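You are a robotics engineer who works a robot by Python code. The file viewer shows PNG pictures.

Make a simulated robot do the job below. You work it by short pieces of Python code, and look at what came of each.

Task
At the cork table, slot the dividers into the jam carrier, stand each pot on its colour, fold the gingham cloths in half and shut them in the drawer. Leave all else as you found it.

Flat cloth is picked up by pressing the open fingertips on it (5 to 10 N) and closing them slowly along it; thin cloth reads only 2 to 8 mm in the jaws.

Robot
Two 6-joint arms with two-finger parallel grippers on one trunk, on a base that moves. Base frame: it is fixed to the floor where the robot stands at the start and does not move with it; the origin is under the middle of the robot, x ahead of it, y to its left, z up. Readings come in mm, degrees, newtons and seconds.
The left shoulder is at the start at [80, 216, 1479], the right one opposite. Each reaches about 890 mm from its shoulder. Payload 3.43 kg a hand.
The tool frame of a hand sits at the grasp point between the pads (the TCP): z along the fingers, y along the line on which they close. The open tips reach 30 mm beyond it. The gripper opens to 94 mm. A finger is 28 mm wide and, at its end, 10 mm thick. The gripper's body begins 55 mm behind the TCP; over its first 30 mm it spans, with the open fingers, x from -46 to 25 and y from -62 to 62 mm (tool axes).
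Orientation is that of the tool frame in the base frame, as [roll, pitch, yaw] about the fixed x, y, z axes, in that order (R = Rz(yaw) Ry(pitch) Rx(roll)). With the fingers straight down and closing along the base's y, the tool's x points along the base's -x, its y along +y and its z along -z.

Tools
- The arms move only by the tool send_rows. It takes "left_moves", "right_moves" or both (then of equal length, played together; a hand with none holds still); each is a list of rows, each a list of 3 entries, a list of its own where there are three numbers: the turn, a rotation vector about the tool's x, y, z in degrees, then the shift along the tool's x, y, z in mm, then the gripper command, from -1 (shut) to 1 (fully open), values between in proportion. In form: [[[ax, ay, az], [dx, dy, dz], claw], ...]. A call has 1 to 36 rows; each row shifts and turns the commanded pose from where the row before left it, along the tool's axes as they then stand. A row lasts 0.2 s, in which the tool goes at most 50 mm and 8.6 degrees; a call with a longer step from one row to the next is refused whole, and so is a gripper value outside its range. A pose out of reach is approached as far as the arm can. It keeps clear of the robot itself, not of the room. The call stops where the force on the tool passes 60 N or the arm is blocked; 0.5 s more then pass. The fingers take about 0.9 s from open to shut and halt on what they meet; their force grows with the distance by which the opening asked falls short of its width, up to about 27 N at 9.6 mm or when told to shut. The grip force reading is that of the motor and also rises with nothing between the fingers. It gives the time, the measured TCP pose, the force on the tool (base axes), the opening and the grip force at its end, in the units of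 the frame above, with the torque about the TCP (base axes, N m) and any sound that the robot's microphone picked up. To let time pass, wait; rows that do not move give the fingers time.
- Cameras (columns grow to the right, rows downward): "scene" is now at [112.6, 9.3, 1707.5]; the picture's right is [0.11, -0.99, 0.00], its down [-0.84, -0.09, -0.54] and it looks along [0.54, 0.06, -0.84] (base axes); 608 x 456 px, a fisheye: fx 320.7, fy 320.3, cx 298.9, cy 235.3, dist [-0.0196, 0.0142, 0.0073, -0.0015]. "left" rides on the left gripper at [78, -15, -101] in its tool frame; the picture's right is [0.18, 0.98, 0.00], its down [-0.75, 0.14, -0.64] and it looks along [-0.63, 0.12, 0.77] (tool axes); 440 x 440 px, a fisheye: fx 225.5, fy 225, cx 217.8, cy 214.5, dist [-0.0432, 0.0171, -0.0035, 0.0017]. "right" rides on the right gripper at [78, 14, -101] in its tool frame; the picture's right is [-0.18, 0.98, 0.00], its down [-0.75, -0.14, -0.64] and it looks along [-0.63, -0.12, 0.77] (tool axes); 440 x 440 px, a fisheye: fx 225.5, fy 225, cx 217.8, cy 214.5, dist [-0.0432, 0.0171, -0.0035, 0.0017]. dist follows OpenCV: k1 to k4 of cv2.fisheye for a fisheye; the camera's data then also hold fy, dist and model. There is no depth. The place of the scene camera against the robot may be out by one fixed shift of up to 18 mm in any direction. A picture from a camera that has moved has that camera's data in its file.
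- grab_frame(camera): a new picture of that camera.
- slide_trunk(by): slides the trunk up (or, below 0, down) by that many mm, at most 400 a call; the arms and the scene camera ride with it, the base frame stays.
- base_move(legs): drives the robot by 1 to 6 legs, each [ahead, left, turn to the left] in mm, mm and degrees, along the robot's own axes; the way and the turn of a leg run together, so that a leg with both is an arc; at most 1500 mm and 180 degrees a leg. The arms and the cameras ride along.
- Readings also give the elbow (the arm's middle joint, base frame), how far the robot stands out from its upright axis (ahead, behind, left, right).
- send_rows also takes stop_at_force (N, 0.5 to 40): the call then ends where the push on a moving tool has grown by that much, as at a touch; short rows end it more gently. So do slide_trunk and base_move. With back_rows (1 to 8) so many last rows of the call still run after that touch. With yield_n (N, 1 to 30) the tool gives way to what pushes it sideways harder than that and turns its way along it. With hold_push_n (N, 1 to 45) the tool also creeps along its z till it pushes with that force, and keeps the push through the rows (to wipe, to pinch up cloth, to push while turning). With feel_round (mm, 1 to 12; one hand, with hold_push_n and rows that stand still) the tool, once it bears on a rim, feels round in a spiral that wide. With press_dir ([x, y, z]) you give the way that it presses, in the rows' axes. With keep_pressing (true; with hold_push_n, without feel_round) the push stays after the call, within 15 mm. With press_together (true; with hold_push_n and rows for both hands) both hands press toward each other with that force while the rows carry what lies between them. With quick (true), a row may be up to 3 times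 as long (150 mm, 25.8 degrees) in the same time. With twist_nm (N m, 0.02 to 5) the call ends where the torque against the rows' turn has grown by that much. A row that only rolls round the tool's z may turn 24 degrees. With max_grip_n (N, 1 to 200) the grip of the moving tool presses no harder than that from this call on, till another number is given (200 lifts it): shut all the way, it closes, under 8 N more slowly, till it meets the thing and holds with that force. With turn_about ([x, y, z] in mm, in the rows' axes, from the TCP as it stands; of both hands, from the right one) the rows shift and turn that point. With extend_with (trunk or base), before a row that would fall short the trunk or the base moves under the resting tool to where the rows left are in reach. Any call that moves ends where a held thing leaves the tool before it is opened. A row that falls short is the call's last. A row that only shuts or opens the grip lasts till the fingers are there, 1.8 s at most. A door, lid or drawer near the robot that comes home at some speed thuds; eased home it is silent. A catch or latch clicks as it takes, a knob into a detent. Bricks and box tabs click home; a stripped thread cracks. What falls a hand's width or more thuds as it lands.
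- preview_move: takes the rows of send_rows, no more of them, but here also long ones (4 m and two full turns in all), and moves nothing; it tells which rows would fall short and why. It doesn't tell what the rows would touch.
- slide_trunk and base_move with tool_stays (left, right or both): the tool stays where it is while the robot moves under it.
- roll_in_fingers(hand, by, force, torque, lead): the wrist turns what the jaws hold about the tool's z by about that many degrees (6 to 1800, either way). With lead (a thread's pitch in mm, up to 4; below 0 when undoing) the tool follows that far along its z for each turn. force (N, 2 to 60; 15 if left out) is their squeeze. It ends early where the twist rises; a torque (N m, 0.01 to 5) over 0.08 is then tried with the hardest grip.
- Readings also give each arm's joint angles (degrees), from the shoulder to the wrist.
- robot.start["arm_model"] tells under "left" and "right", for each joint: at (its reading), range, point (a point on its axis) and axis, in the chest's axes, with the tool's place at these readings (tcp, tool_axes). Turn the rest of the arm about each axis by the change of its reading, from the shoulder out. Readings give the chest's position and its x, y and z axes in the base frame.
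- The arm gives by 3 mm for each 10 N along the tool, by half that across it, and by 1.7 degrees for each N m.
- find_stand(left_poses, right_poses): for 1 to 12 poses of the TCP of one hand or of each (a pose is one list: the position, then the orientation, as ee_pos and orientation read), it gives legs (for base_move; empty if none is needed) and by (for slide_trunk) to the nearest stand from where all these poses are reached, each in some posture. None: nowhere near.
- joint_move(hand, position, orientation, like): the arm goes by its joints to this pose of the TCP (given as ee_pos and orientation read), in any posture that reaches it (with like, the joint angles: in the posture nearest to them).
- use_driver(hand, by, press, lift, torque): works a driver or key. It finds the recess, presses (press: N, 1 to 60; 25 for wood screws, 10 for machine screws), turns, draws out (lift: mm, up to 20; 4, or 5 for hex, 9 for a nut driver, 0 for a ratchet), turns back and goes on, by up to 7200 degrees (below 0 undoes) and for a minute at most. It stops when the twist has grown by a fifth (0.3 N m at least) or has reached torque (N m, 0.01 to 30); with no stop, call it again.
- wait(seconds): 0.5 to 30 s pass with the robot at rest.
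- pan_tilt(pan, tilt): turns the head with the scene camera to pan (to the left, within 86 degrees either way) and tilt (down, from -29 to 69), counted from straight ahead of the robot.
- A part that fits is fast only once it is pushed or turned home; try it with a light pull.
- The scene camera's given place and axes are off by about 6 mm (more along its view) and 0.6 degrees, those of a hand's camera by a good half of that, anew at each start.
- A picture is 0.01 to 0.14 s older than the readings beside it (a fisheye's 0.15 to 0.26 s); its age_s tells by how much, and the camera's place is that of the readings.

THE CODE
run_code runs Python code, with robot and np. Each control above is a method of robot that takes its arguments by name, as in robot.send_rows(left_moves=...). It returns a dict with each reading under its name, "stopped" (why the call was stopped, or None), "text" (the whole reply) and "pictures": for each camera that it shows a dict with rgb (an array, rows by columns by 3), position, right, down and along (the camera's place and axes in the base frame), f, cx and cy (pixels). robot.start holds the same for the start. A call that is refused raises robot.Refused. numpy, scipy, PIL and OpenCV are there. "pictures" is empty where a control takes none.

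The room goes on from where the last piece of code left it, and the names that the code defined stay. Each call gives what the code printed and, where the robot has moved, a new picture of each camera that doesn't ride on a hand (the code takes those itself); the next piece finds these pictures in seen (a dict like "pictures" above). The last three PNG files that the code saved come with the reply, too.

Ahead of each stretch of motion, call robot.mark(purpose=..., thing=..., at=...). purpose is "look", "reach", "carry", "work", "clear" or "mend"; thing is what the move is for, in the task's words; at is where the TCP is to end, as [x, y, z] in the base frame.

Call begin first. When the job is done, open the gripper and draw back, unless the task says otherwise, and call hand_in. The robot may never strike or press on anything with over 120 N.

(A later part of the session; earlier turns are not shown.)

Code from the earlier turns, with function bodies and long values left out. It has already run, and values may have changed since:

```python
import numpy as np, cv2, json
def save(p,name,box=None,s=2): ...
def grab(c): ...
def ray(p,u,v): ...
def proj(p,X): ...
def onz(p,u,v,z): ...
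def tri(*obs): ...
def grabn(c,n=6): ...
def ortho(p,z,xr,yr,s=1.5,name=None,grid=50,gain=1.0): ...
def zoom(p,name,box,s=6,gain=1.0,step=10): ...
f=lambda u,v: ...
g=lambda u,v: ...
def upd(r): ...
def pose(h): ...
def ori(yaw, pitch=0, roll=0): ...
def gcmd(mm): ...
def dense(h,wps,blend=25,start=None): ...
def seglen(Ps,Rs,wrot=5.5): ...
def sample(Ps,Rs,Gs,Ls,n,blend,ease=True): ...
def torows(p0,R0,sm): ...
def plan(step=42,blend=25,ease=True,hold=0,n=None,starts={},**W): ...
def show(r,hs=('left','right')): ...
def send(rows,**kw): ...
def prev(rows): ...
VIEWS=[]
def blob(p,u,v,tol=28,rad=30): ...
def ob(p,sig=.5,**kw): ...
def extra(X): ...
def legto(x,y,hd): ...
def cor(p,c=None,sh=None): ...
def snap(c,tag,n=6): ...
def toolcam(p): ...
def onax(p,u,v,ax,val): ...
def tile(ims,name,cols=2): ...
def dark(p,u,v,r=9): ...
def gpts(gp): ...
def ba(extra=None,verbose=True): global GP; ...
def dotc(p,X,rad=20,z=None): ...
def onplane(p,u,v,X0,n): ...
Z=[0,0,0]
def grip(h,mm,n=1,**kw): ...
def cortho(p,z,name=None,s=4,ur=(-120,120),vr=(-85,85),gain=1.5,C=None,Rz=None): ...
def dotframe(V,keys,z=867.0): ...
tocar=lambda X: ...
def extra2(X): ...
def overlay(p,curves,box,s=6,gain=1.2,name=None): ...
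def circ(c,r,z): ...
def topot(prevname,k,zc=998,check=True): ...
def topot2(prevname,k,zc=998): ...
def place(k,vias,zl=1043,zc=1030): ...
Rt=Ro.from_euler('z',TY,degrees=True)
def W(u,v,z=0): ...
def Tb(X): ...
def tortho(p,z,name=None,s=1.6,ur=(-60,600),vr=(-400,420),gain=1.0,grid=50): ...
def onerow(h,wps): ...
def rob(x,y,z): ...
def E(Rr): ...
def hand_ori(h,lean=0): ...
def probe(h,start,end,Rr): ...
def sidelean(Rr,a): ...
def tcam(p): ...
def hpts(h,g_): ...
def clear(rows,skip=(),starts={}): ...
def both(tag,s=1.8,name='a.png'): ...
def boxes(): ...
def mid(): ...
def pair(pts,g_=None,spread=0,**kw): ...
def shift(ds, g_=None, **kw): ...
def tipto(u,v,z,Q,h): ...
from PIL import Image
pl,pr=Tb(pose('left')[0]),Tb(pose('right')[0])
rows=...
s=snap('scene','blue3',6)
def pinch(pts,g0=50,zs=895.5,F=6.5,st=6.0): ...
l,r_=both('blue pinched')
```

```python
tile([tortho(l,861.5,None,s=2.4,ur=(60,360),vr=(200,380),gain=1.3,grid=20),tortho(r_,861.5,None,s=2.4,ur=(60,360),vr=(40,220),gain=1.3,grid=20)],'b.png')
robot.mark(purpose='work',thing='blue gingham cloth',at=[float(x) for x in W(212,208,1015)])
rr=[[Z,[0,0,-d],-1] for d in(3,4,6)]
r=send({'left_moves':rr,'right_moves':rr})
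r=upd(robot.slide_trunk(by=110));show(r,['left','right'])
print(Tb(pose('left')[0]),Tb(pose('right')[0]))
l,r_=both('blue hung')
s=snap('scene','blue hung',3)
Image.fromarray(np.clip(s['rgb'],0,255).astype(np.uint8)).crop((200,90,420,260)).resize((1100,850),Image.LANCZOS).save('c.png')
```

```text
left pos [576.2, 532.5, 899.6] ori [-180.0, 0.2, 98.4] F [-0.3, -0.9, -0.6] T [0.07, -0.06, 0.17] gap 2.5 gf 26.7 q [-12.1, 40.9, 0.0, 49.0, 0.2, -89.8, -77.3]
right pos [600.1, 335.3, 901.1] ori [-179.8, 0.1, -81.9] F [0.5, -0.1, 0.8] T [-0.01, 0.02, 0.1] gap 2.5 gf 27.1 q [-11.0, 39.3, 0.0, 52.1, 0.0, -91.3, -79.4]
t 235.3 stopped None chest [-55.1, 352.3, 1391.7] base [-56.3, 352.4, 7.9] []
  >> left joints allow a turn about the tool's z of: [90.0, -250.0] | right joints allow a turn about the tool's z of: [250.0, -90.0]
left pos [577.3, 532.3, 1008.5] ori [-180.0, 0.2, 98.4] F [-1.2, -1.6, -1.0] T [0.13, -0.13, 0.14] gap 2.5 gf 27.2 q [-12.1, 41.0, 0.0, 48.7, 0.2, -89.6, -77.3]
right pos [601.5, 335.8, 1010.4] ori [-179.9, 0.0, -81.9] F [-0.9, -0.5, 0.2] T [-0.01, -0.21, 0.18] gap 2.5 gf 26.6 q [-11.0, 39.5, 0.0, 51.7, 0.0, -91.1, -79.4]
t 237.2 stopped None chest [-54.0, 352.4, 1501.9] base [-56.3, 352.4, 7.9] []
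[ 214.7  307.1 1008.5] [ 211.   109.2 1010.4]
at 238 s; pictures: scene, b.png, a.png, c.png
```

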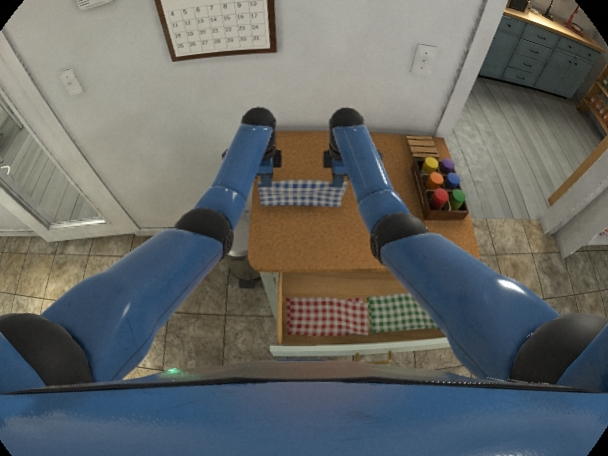

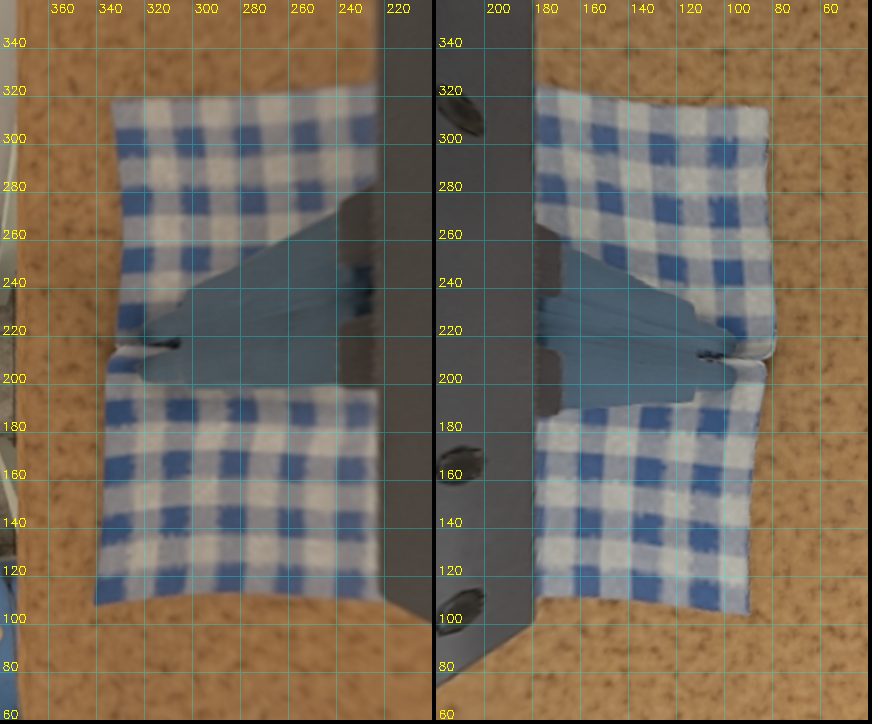

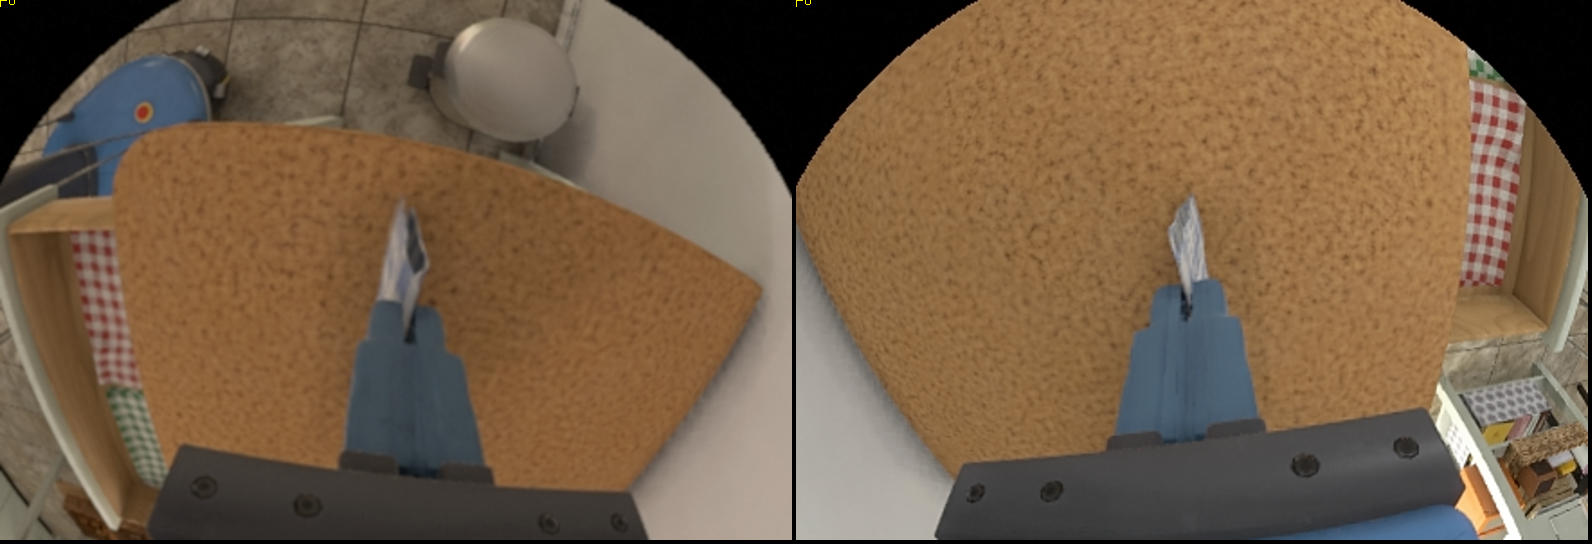

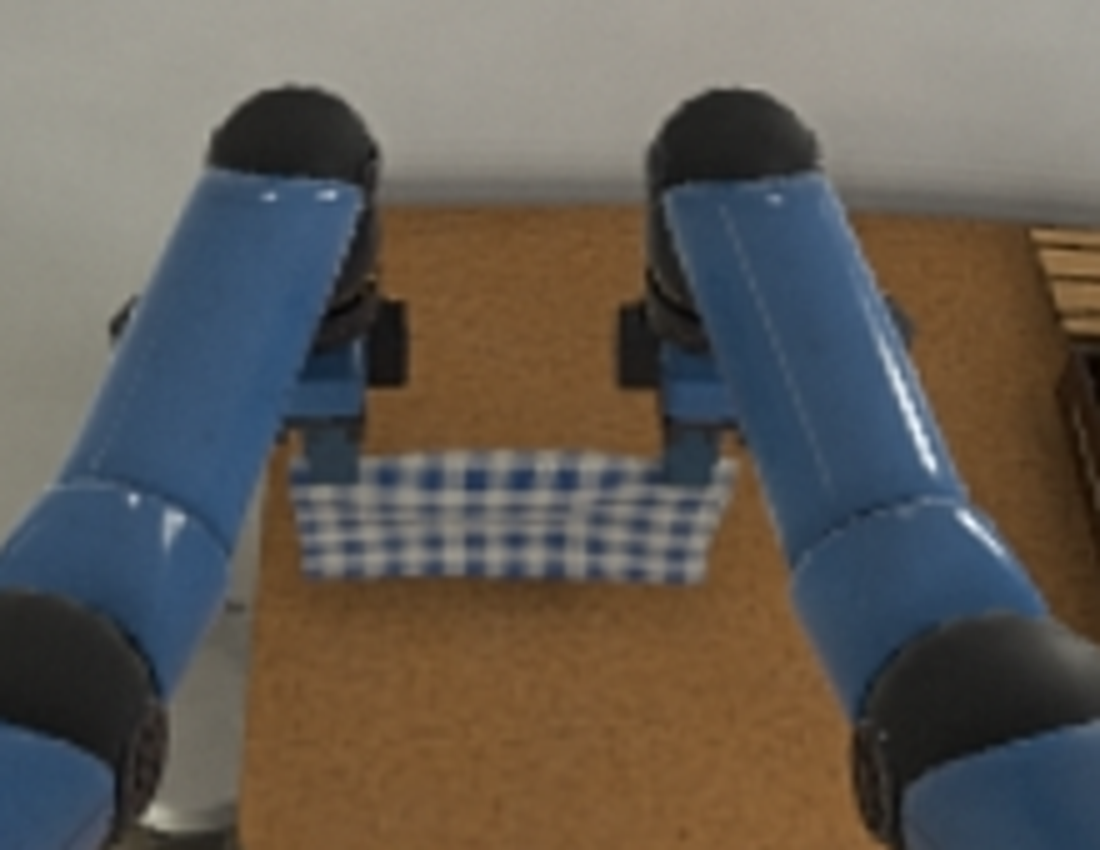

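```python
robot.mark(purpose='carry',thing='blue gingham cloth',at=[float(x) for x in W(-153,127,779)])
m=mid()
rows=pair([(-31,127,m[2]+1)],0,step=24,blend=30)
print(len(rows['left_moves']));prev(rows);clear(rows)
r=send(rows)
r=upd(robot.slide_trunk(by=-110));show(r,['left','right'])
print(Tb(pose('left')[0]),Tb(pose('right')[0]))
l,r_=both('blue lowered')
m=mid()
rows=shift([np.array([-35,127,880])-m,np.array([-84,127,857])-m,np.array([-153,127,779])-m],0,step=14,blend=20)
print(len(rows['left_moves']));prev(rows);clear(rows)
```

```text
13
every row is in reach
left {}
right {}
left pos [346.4, 418.8, 1011.5] ori [179.9, 0.3, 97.9] F [-1.2, -1.6, -1.3] T [-0.04, -0.1, 0.22] gap 2.5 gf 26.6 q [-32.0, 5.6, 0.0, 104.0, 0.1, -109.3, -57.9]
right pos [370.9, 221.1, 1011.1] ori [-179.8, 0.1, -81.9] F [1.3, 0.6, 1.7] T [-0.11, 0.11, 0.06] gap 2.5 gf 26.8 q [-4.9, -3.6, 0.0, 114.4, 0.1, -110.7, -85.4]
t 241.4 stopped None chest [-54.4, 352.3, 1501.9] base [-56.3, 352.4, 7.9] []
  >> left joints allow a turn about the tool's z of: [110.0, -230.0] | right joints allow a turn about the tool's z of: [250.0, -80.0]
left pos [346.8, 418.6, 902.9] ori [179.9, 0.2, 97.9] F [0.1, -1.5, -0.2] T [-0.04, 0.1, 0.14] gap 2.5 gf 27.6 q [-31.9, 5.8, 0.0, 104.0, 0.1, -109.5, -57.9]
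right pos [370.5, 221.1, 902.0] ori [-179.9, 0.1, -81.9] F [-0.1, 0.5, 0.8] T [0.07, -0.02, 0.06] gap 2.5 gf 26.9 q [-4.9, -3.6, 0.0, 114.5, 0.0, -110.8, -85.4]
t 243.6 stopped None chest [-54.7, 352.1, 1392.1] base [-56.3, 352.4, 7.9] []
[-29.5 227.  902.9] [-33.9  28.2 902. ]
15
every row is in reach
left {'top': (21.3, 2), 'sideL': (25.8, 15), 'front': (11.7, 15), 'floor': (20.4, 15), 'boxfront': (18.5, 15)}
right {'top': (25.4, 2), 'front': (7.4, 15), 'boxfront': (17.4, 15), 'floor': (19.5, 15)}
at 244 s; pictures: scene, a.png
```

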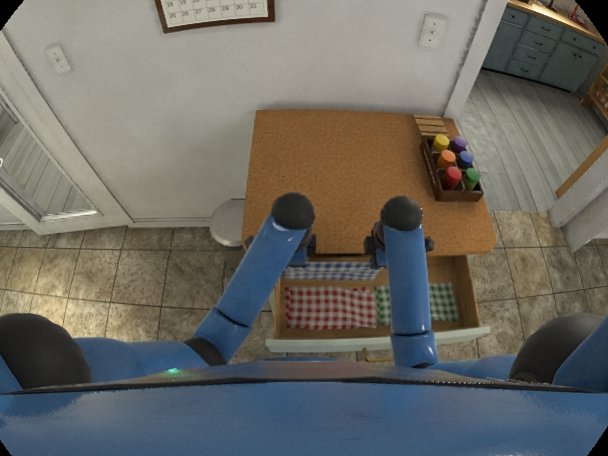

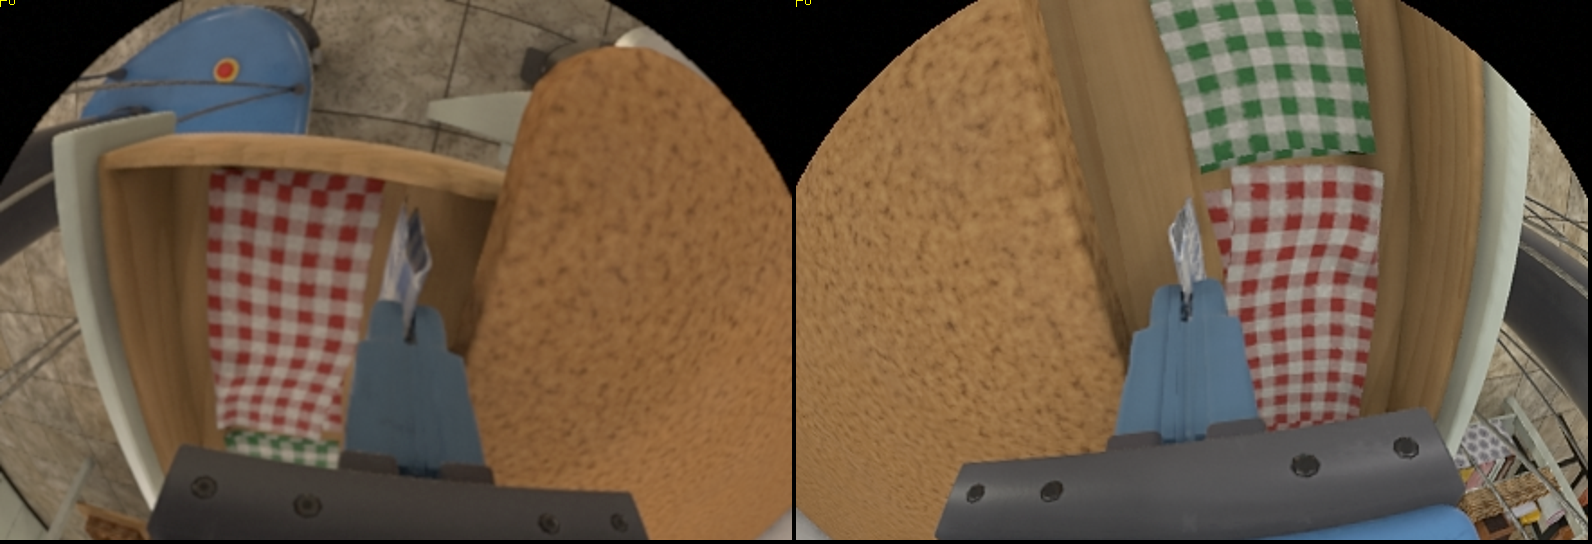

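```python
rows=shift([np.array([-36,127,880])-m,np.array([-84,127,857])-m,np.array([-152,127,780])-m],0,step=14,blend=20)
r=send(rows)
print(Tb(pose('left')[0]),Tb(pose('right')[0]))
l,r_=both('blue laid')
tile([tortho(l,738,None,s=3,ur=(-210,-10),vr=(90,290),gain=1.3,grid=20),tortho(r_,738,None,s=3,ur=(-210,-10),vr=(-50,150),gain=1.3,grid=20)],'b.png')
```

```text
left pos [226.7, 401.7, 779.5] ori [179.8, 0.3, 97.9] F [-0.6, -2.3, 0.1] T [0.07, 0.18, 0.12] gap 2.5 gf 27.3 q [-44.8, -10.1, 0.0, 98.8, 0.1, -88.4, -45.1]
right pos [251.4, 204.0, 778.9] ori [-179.8, 0.1, -81.9] F [0.0, 0.8, 2.1] T [-0.12, -0.05, 0.2] gap 2.5 gf 27.1 q [-7.6, -23.3, 0.0, 109.0, 0.1, -85.5, -82.8]
t 247.5 stopped None chest [-55.0, 352.3, 1392.2] base [-56.3, 352.4, 7.9] []
  >> left joints allow a turn about the tool's z of: [120.0, -210.0] | right joints allow a turn about the tool's z of: [250.0, -90.0]
[-150.8  227.2  779.5] [-154.2   28.   778.9]
at 248 s; pictures: scene, a.png, b.png
```

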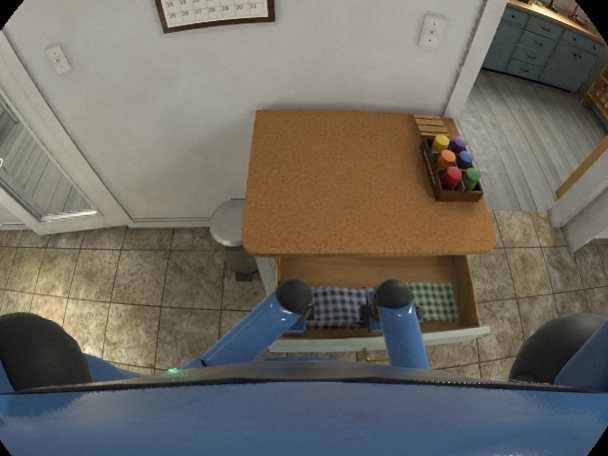

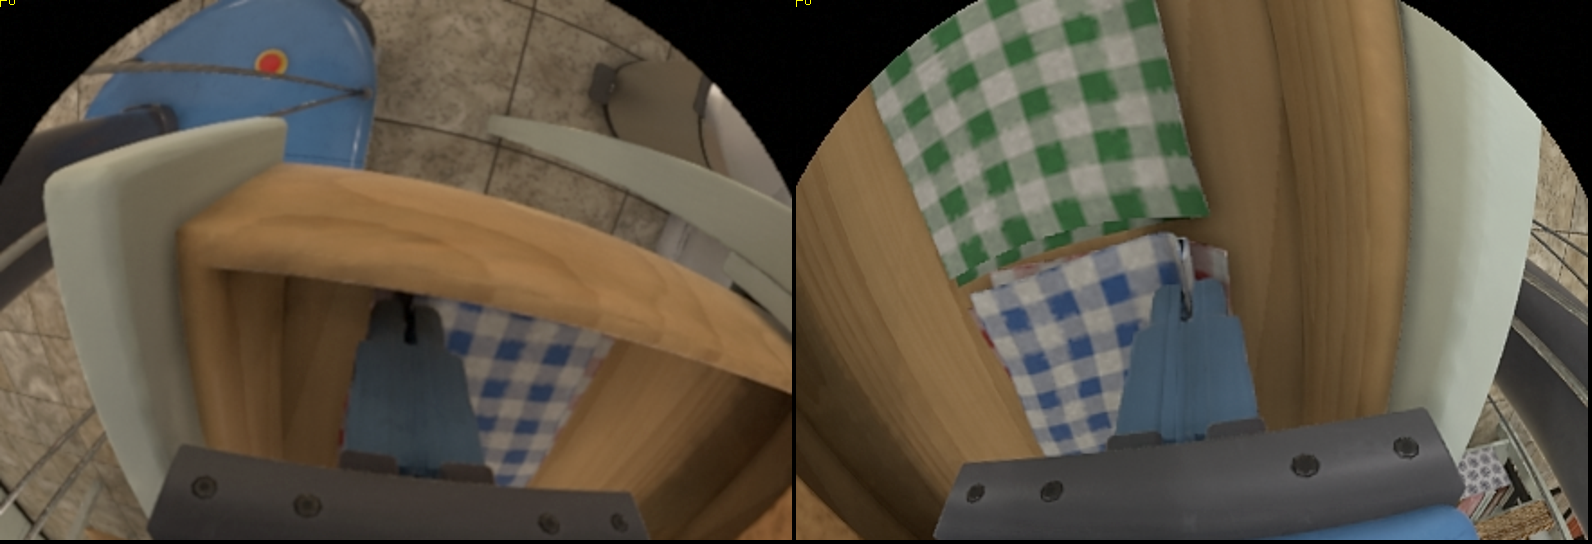

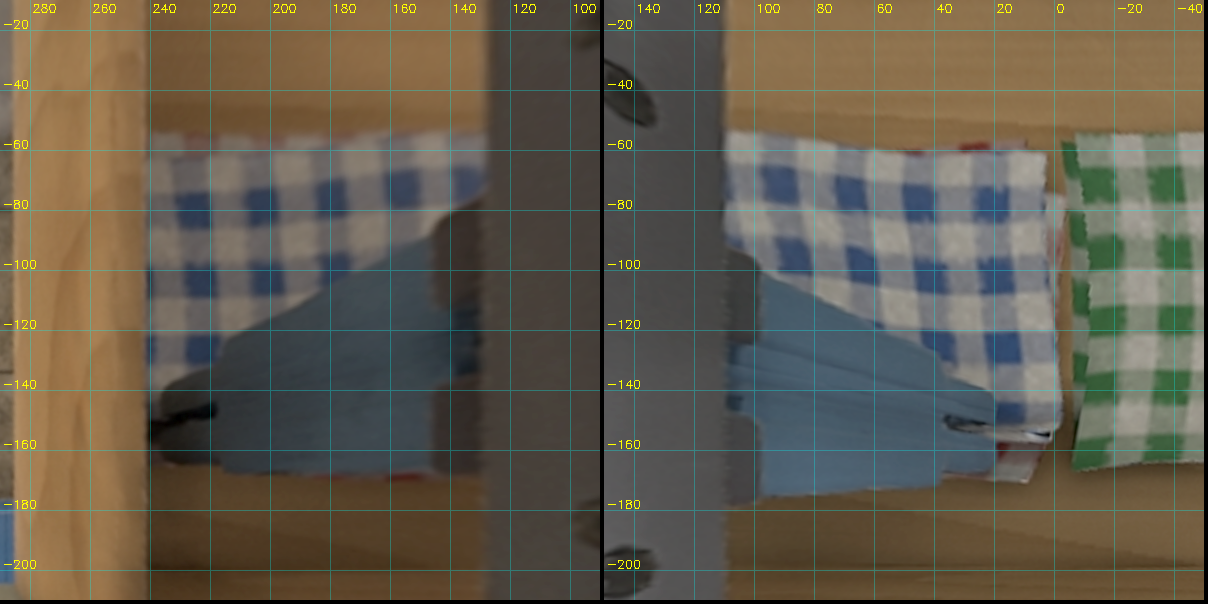

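```python
m=mid()
robot.mark(purpose='clear',thing='blue gingham cloth',at=[float(x) for x in W(m[0],m[1],890)])
op=[[Z,Z,gcmd(33)]]
r0={'left_moves':op,'right_moves':op}
clear(r0)
up=shift([(0,0,30),(0,0,112)],33,step=24,blend=10)
rows={k:op+up[k] for k in up}
clear(rows);prev(rows)
r=send(rows)
print(Tb(pose('left')[0]),Tb(pose('right')[0]))
l,r_=both('blue left behind')
tile([tortho(l,738,None,s=3,ur=(-210,-10),vr=(70,290),gain=1.3,grid=20),tortho(r_,738,None,s=3,ur=(-210,-10),vr=(-50,170),gain=1.3,grid=20)],'b.png')
s=snap('scene','blue laid',6)
tortho(s,735,'c.png',s=2.4,ur=(-300,40),vr=(-300,300),gain=1.3)
```

```text
left {'front': (11.6, 1), 'boxfront': (18.1, 1), 'sideL': (25.1, 1), 'floor': (20.3, 1)}
right {'front': (8.3, 1), 'boxfront': (14.7, 1), 'floor': (19.8, 1)}
left {'front': (11.6, 1), 'boxfront': (18.1, 1), 'sideL': (25.1, 1), 'floor': (20.3, 1)}
right {'front': (8.3, 1), 'boxfront': (14.7, 1), 'floor': (19.8, 1)}
every row is in reach
left pos [227.0, 401.5, 891.9] ori [179.9, 0.0, 97.9] F [0.2, -0.4, -1.0] T [-0.07, 0.23, 0.26] gap 33.0 gf 0.1 q [-44.9, -9.3, 0.0, 118.3, -0.1, -108.9, -45.0]
right pos [252.4, 203.0, 891.2] ori [179.7, 0.1, -81.9] F [0.2, -1.4, -0.6] T [0.25, -0.13, 0.2] gap 32.5 gf 0.1 q [-7.2, -23.2, 0.0, 129.2, 0.1, -106.3, -83.1]
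t 250.2 stopped None chest [-54.8, 352.2, 1392.2] base [-56.3, 352.4, 7.9] []
  >> left joints allow a turn about the tool's z of: [120.0, -210.0] | right joints allow a turn about the tool's z of: [250.0, -90.0]
[-150.5  227.   891.9] [-153.3   26.9  891.2]
at 250 s; pictures: scene, a.png, b.png, c.png
```

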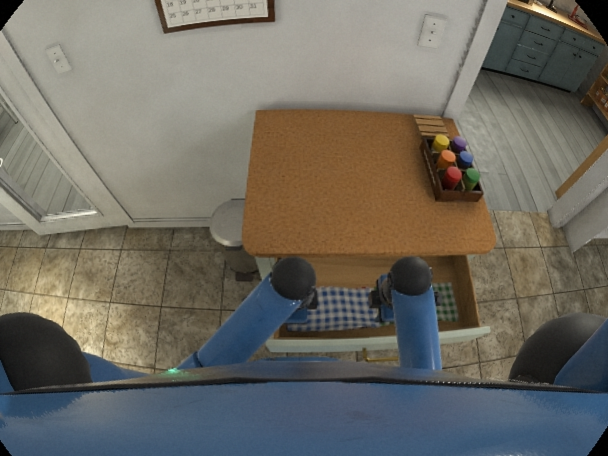

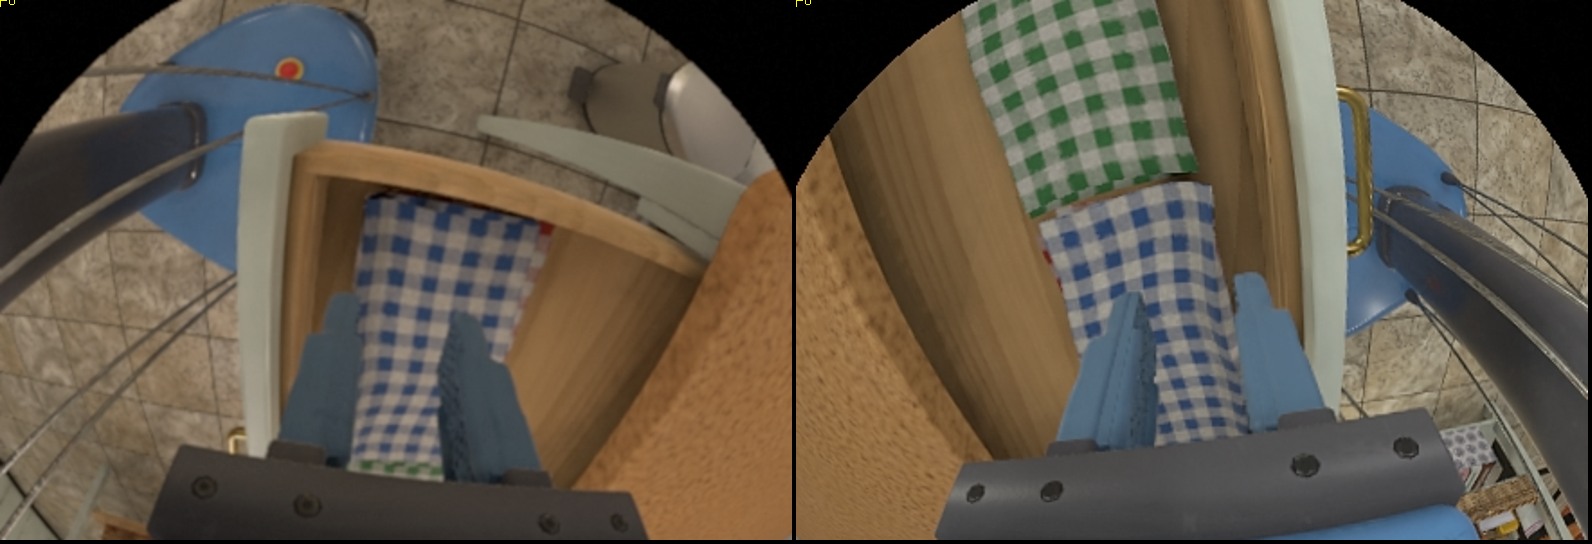

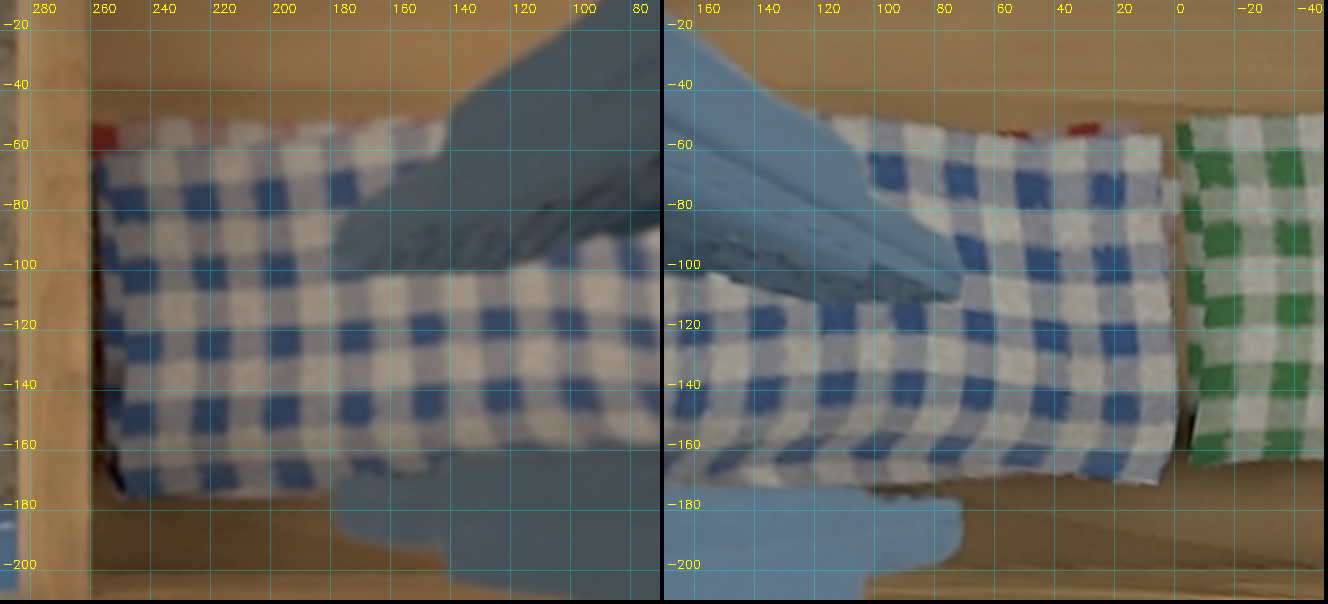

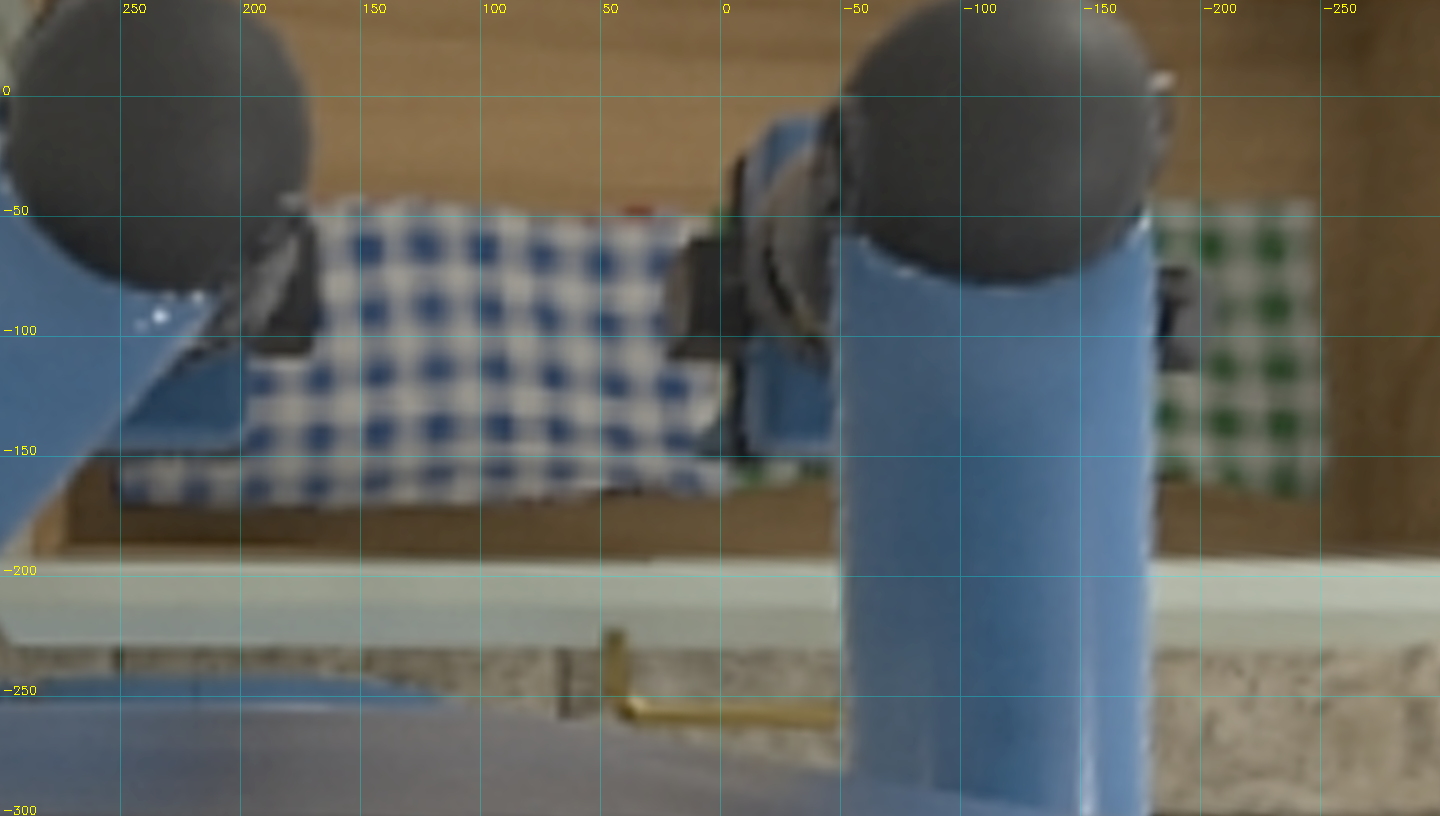

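```python
tortho(r_,765.5,'b.png',s=4,ur=(-300,-180),vr=(-100,100),gain=1.2,grid=20)
def onbar(u,lean,v=0,back=0,zt=19,side=0):
    Rr=hand_ori('right',lean)
    if side: Rr=sidelean(Rr,side)
    fy=Rr.apply([0,1,0]); fy=fy*np.sign(Rt.inv().apply(fy)[0])
    return W(u,v,765.5)-Rr.apply([0,0,zt])-fy*(15+back),Rr
for lean0,side in((4,0),(8,15),(8,20)):
    p0,R0=onbar(-262,lean0,back=10,side=side)
    wps=[(W(-240,10,885),hand_ori('right',0),0),(p0+[0,0,70],R0,0),(p0,R0,0)]
    wps+=[(*onbar(-262+242*f,lean0+(35-lean0)*f,side=side*(1-f)),0) for f in(0,.25,.5,.75,1)]
    rows=plan(right=wps,step=30,blend=5,ease=False)
    print(lean0,side,len(rows['right_moves']),Tb(p0));prev(rows)
```

```text
4 0 16 [-288.3    0.   782.7]
every row is in reach
8 15 17 [-289.3   -4.9  780.2]
right hand would fall short: row 5, 6, 7, 8 (row 5: the arm would meet the robot's body; short by 15.0 mm and 4.0 degrees; another posture of the arm reaches the last pose; with extend_with the robot looks for a place from which the rows are in reach)
8 20 18 [-289.2   -6.5  779.7]
right hand would fall short: row 5, 6, 7, 8, 9 (row 5: the arm would meet the robot's body; short by 10.0 mm and 3.0 degrees; another posture of the arm reaches the last pose; with extend_with the robot looks for a place from which the rows are in reach)
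at 250 s; pictures: scene, b.png
```

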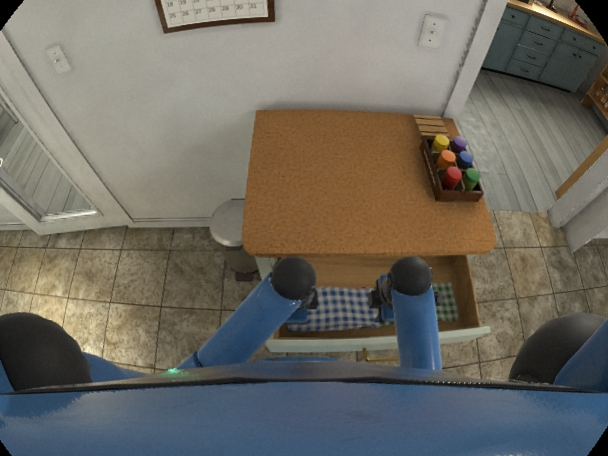

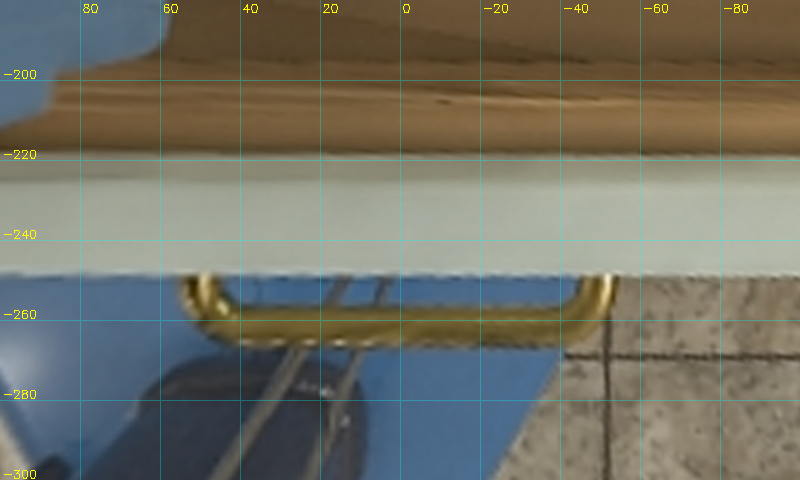

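```python
p0,R0=onbar(-262,4,back=8,zt=17)
robot.mark(purpose='reach',thing='drawer handle',at=[float(x) for x in p0])
rows=plan(right=[(W(-250,6,886),hand_ori('right',1),0),(p0+[0,0,70]+Rt.apply([-2,0,0]),hand_ori('right',3),0),(p0,R0,0)],step=34,blend=25)
print(len(rows['right_moves']));clear(rows);prev(rows)
pv=robot.preview_move(**rows)
assert 'every row is in reach' in pv['text']
r=send(rows)
print(Tb(pose('right')[0]))
l,r_=both('at handle')
```

```text
9
right {'front': (18.9, 9), 'boxfront': (28.9, 9), 'bar': (6.9, 8), 'postR': (32.6, 9), 'postL': (32.6, 9)}
every row is in reach
right pos [124.5, 157.9, 779.6] ori [-176.0, -0.1, -81.9] F [0.1, -0.5, 2.1] T [0.09, -0.06, 0.16] gap 0.0 gf 19.1 q [1.0, -46.0, 0.0, 118.7, 0.0, -68.7, -91.3]
t 252.4 stopped None chest [-55.2, 352.3, 1392.2] base [-56.3, 352.4, 7.9] []
  >> right joints allow a turn about the tool's z of: [260.0, -80.0]
[-286.3    0.2  779.6]
at 252 s; pictures: scene, a.png
```

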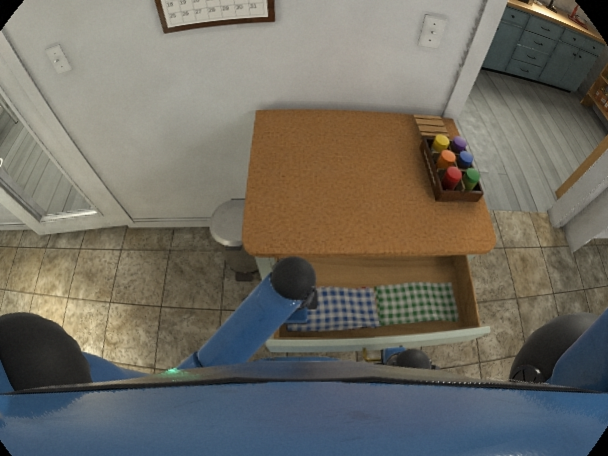

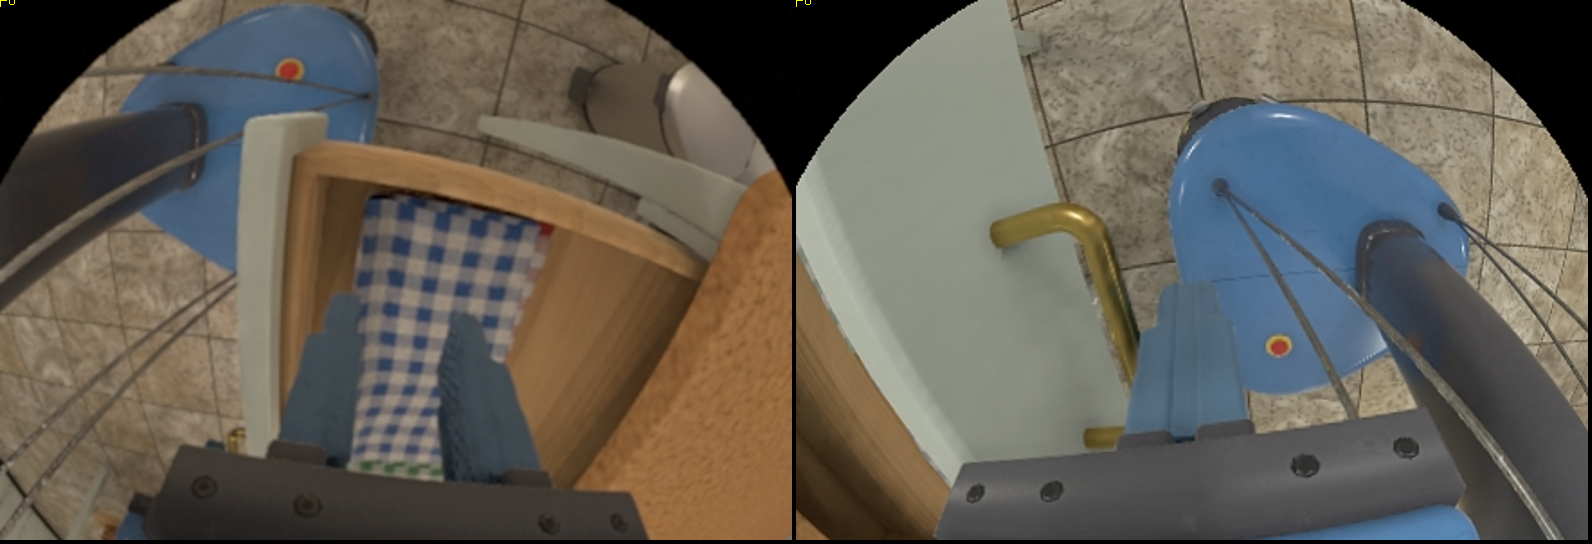

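```python
pe,Re=onbar(-20,35,zt=17)
robot.mark(purpose='work',thing='drawer',at=[float(x) for x in pe])
wps=[(*onbar(-262+220*f,4+31*f,zt=17),0) for f in np.linspace(0,1,6)]
rows=plan(right=wps,step=19,blend=3)
print(len(rows['right_moves']),[round(float(np.linalg.norm(x[1])),1) for x in rows['right_moves']])
DR=0;clear(rows);clear({'right_moves':[[Z,Z,-1]]},starts={'right':onbar(-14,35,zt=17)})
pv=robot.preview_move(**rows);assert 'every row is in reach' in pv['text']
r=send(rows)
print(Tb(pose('right')[0]))
if r['stopped'] is None:
    rows=plan(right=[(*onbar(-12,35,zt=17),0)],step=3,ease=False)
    r=send(rows,stop_at_force=10)
    print(Tb(pose('right')[0]),Tb(pe))
print(r['text'])
l,r_=both('drawer pushed')
```

```text
14 [4.6, 13.8, 18.6, 18.6, 18.6, 18.6, 18.6, 18.6, 18.6, 18.6, 18.6, 18.6, 13.9, 4.6]
right {'bar': (15.7, 14), 'postR': (36.0, 14), 'postL': (36.0, 14)}
right {'front': (27.1, 1), 'boxfront': (27.1, 1), 'top': (29.1, 1), 'floor': (35.6, 1), 'bar': (-4.3, 1), 'postR': (31.5, 1), 'postL': (31.5, 1)}
right pos [340.0, 188.1, 771.7] ori [-145.0, 0.2, -81.9] F [-8.2, -0.5, 1.9] T [-0.44, 0.11, -0.05] gap 0.0 gf 19.6 q [0.6, -26.3, 0.0, 102.6, 1.0, -41.3, -91.4]
t 255.6 stopped None chest [-56.0, 351.9, 1392.1] base [-56.3, 352.4, 7.9] []
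  >> right joints allow a turn about the tool's z of: [260.0, -80.0]
[-68.7  -0.2 771.7]
right pos [369.1, 192.4, 770.0] ori [-145.4, 0.2, -81.7] F [-1.7, 0.8, 0.6] T [-0.44, 0.18, -0.01] gap 0.0 gf 19.3 q [0.6, -21.9, 0.0, 99.7, 1.1, -43.2, -91.6]
t 258.6 stopped stopped in row 12 (right hand): the force on the tool changed by as much as was asked; the commanded pose now lies on the row's line, as far along as the tool got chest [-54.7, 352.2, 1392.1] base [-55.9, 352.5, 7.9] [('heard', 'thud')]
  >> right joints allow a turn about the tool's z of: [260.0, -80.0] | heard: thud | stopped in row 12 (right hand): the force on the tool changed by as much as was asked; the commanded pose now lies on the row's line, as far along as the tool got
[-39.3  -0.1 770. ] [-42.   -0.  770.8]
time_s: 258.6
left_ee_pos: [227.6, 401.7, 891.7]
left_orientation: [179.9, 0.0, 97.9]
left_wrist_force: [-0.1, -0.5, -0.2]
left_torque: [0.16, 0.21, 0.25]
left_finger_gap: 33.0
left_gripper_force: 0.0
left_joint angles: [-44.9, -9.3, 0.0, 118.2, -0.1, -108.9, -45.1]
left_elbow: [-22.0, 590.0, 1029.0]
right_ee_pos: [369.1, 192.4, 770.0]
right_orientation: [-145.4, 0.2, -81.7]
right_wrist_force: [-1.7, 0.8, 0.6]
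right_torque: [-0.44, 0.18, -0.01]
right_finger_gap: 0.0
right_gripper_force: 19.3
right_joint angles: [0.6, -21.9, 0.0, 99.7, 1.1, -43.2, -91.6]
right_elbow: [-46.0, 137.0, 1042.0]
right joints allow a turn about the tool's z of: [260.0, -80.0]
trunk travel left (down, up): [-724.0, 116.0]
robot x, y, heading: [-55.9, 352.5, 7.9]
stands out: [420.0, 380.0, 360.0, 370.0]
chest position: [-54.7, 352.2, 1392.1]
chest axes: [[0.9907, 0.1361, 0.0001], [-0.1361, 0.9907, 0.0], [-0.0001, -0.0001, 1.0]]
head pan, tilt: [0.1, 62.0]
heard: thud
stopped in row 12 (right hand): the force on the tool changed by as much as was asked; the commanded pose now lies on the row's line, as far along as the tool got
at 259 s; pictures: scene, a.png
```

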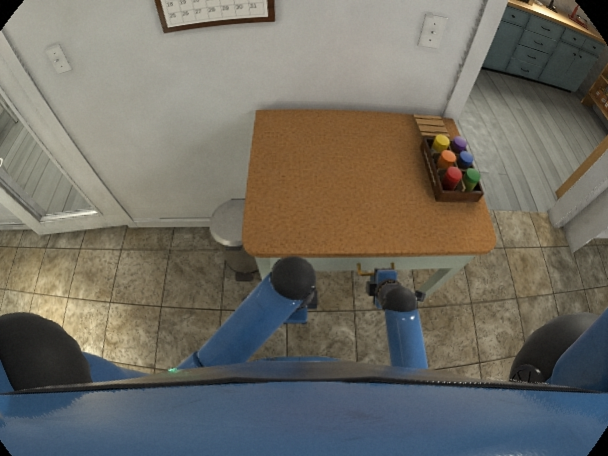

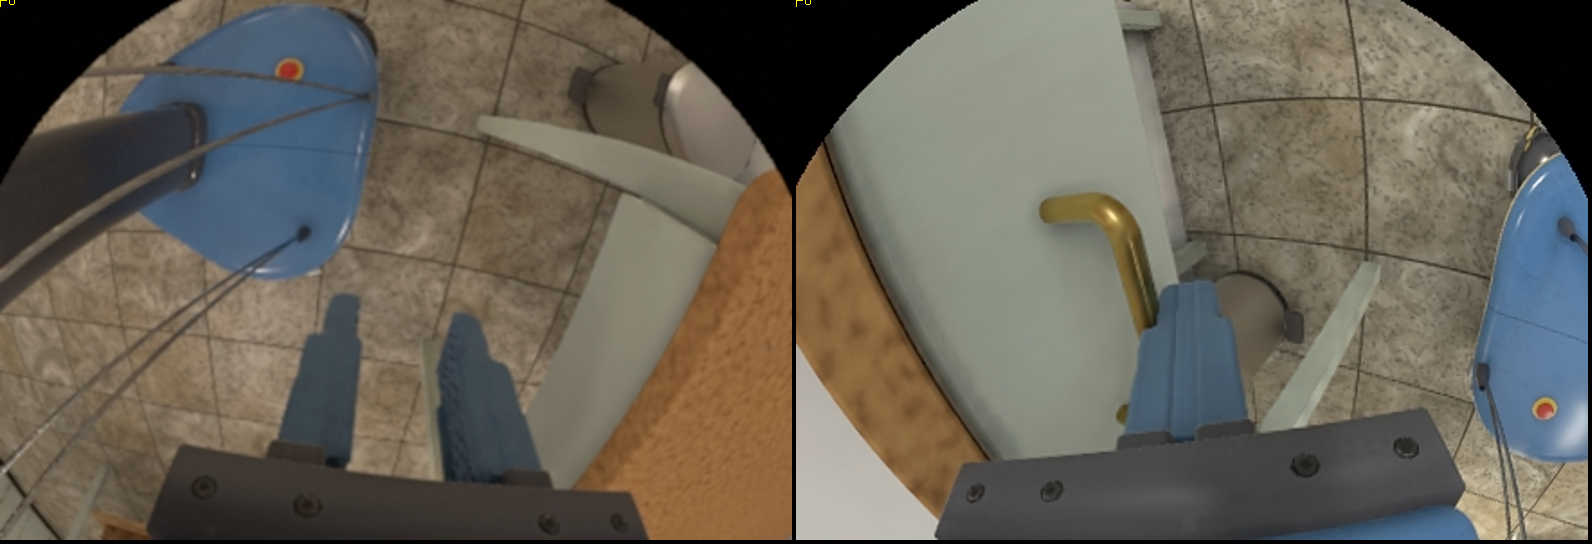

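```python
r_=snap('right','drawer shut',6);l=snap('left','drawer shut',6);s=snap('scene','drawer shut',8)
for i,p in enumerate(VIEWS[:70]): print(i,p['tag'],p['cam'],np.round(Tb(p['position'])),end=' | ')
tile([tortho(r_,765.5,None,s=5,ur=(-80,40),vr=(-90,70),gain=1.2,grid=10),tortho(s,765.5,None,s=5,ur=(-80,40),vr=(-90,70),gain=1.2,grid=10)],'a.png')
Image.fromarray(np.clip(s['rgb'],0,255).astype(np.uint8)).crop((200,90,540,370)).resize((1360,1120),Image.LANCZOS).save('b.png')
Image.fromarray(np.clip(l['rgb'].astype(float)*1.3,0,255).astype(np.uint8)).crop((260,60,440,300)).resize((900,1200),Image.LANCZOS).save('c.png')
```

```text
0 over carrier right [ 155. -254. 1113.] | 1 after drive scene [-145.   66. 1707.] | 2 panned scene [-131.    2. 1703.] | 3 after drive right [ 156. -257. 1112.] | 4 after drive left [  80.  462. 1170.] | 5 above rack right [ 473. -327. 1093.] | 6 round long right [ 502. -325. 1030.] | 7 gripped long right [ 501. -325. 1031.] | 8 long over carrier right [ 197. -250. 1084.] | 9 long in right [ 199. -248. 1031.] | 10 long in scene [-132.    2. 1704.] | 11 round s1 right [ 431. -308. 1031.] | 12 s1 over carrier right [ 228. -317. 1093.] | 13 s1 in right [ 229. -318. 1030.] | 14 round s2 right [ 465. -308. 1031.] | 15 s2 over carrier right [ 296. -318. 1092.] | 16 s2 in right [ 293. -317. 1031.] | 17 round blue right [ 424. -117. 1051.] | 18 blue in cell right [ 212. -339. 1068.] | 19 round purple right [ 421.   -2. 1052.] | 20 purple placed right [ 275. -338. 1059.] | 21 round green right [ 277. -108. 1051.] | 22 green placed right [ 144. -340. 1059.] | 23 round orange right [ 333. -181. 1049.] | 24 orange placed right [ 210. -273. 1058.] | 25 round red right [ 322.    3. 1050.] | 26 red over cell right [ 145. -271. 1151.] | 27 red placed right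 [ 145. -274. 1059.] | 28 round yellow right [  35. -309. 1050.] | 29 yellow placed right [ 276. -274. 1058.] | 30 P panned scene [-206.   -9. 1729.] | 31 at P left [ 223.  257. 1194.] | 32 pots done right [ 276. -273. 1105.] | 33 at A scene [-370.   62. 1726.] | 34 before handle right [-103. -152.  861.] | 35 drawer 180 scene [-368.   62. 1726.] | 36 drawer 180 right [-255. -136.  828.] | 37 above green right [ 129. -207. 1013.] | 38 above green left [ 132.  111. 1010.] | 39 green pinched left [129. 111. 991.] | 40 green pinched right [ 128. -206.  992.] | 41 green pinched scene [-372.   63. 1613.] | 42 green lift 12 left [ 129.  111. 1002.] | 43 green lift 12 right [ 128. -206. 1002.] | 44 green hanging left [ 129.  111. 1111.] | 45 green hanging right [ 128. -206. 1112.] | 46 green hanging scene [-370.   62. 1724.] | 47 green over drawer left [ -47.   29. 1003.] | 48 green over drawer right [ -47. -288. 1004.] | 49 green over drawer scene [-370.   62. 1614.] | 50 green laid left [-165.   30.  867.] | 51 green laid right [-164. -287.  867.] | 52 green laid scene [-370.   62. 1614.] | 53 green released left [-165.   29.  867.] | 54 green released right [-163. -288.  866.] | 55 above red left [ 131.  375. 1018.] | 56 above red right [ 128.   58. 1019.] | 57 above red scene [-332.  213. 1614.] | 58 red pinched left [131. 381. 991.] | 59 red pinched right [127.  66. 992.] | 60 red hanging left [ 131.  382. 1110.] | 61 red hanging right [ 128.   65. 1112.] | 62 red hanging scene [-331.  218. 1725.] | 63 red over drawer left [ -46.  291. 1112.] | 64 red over drawer right [ -50.  -29. 1113.] | 65 red over drawer scene [-331.  217. 1725.] | 66 red tilted left [ -47.  291. 1112.] | 67 red tilted right [ -51.    0. 1127.] | 68 red tilted scene [-331.  217. 1725.] | 69 red lowered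 left [-60. 291. 989.] |
at 259 s; pictures: a.png, b.png, c.png
```

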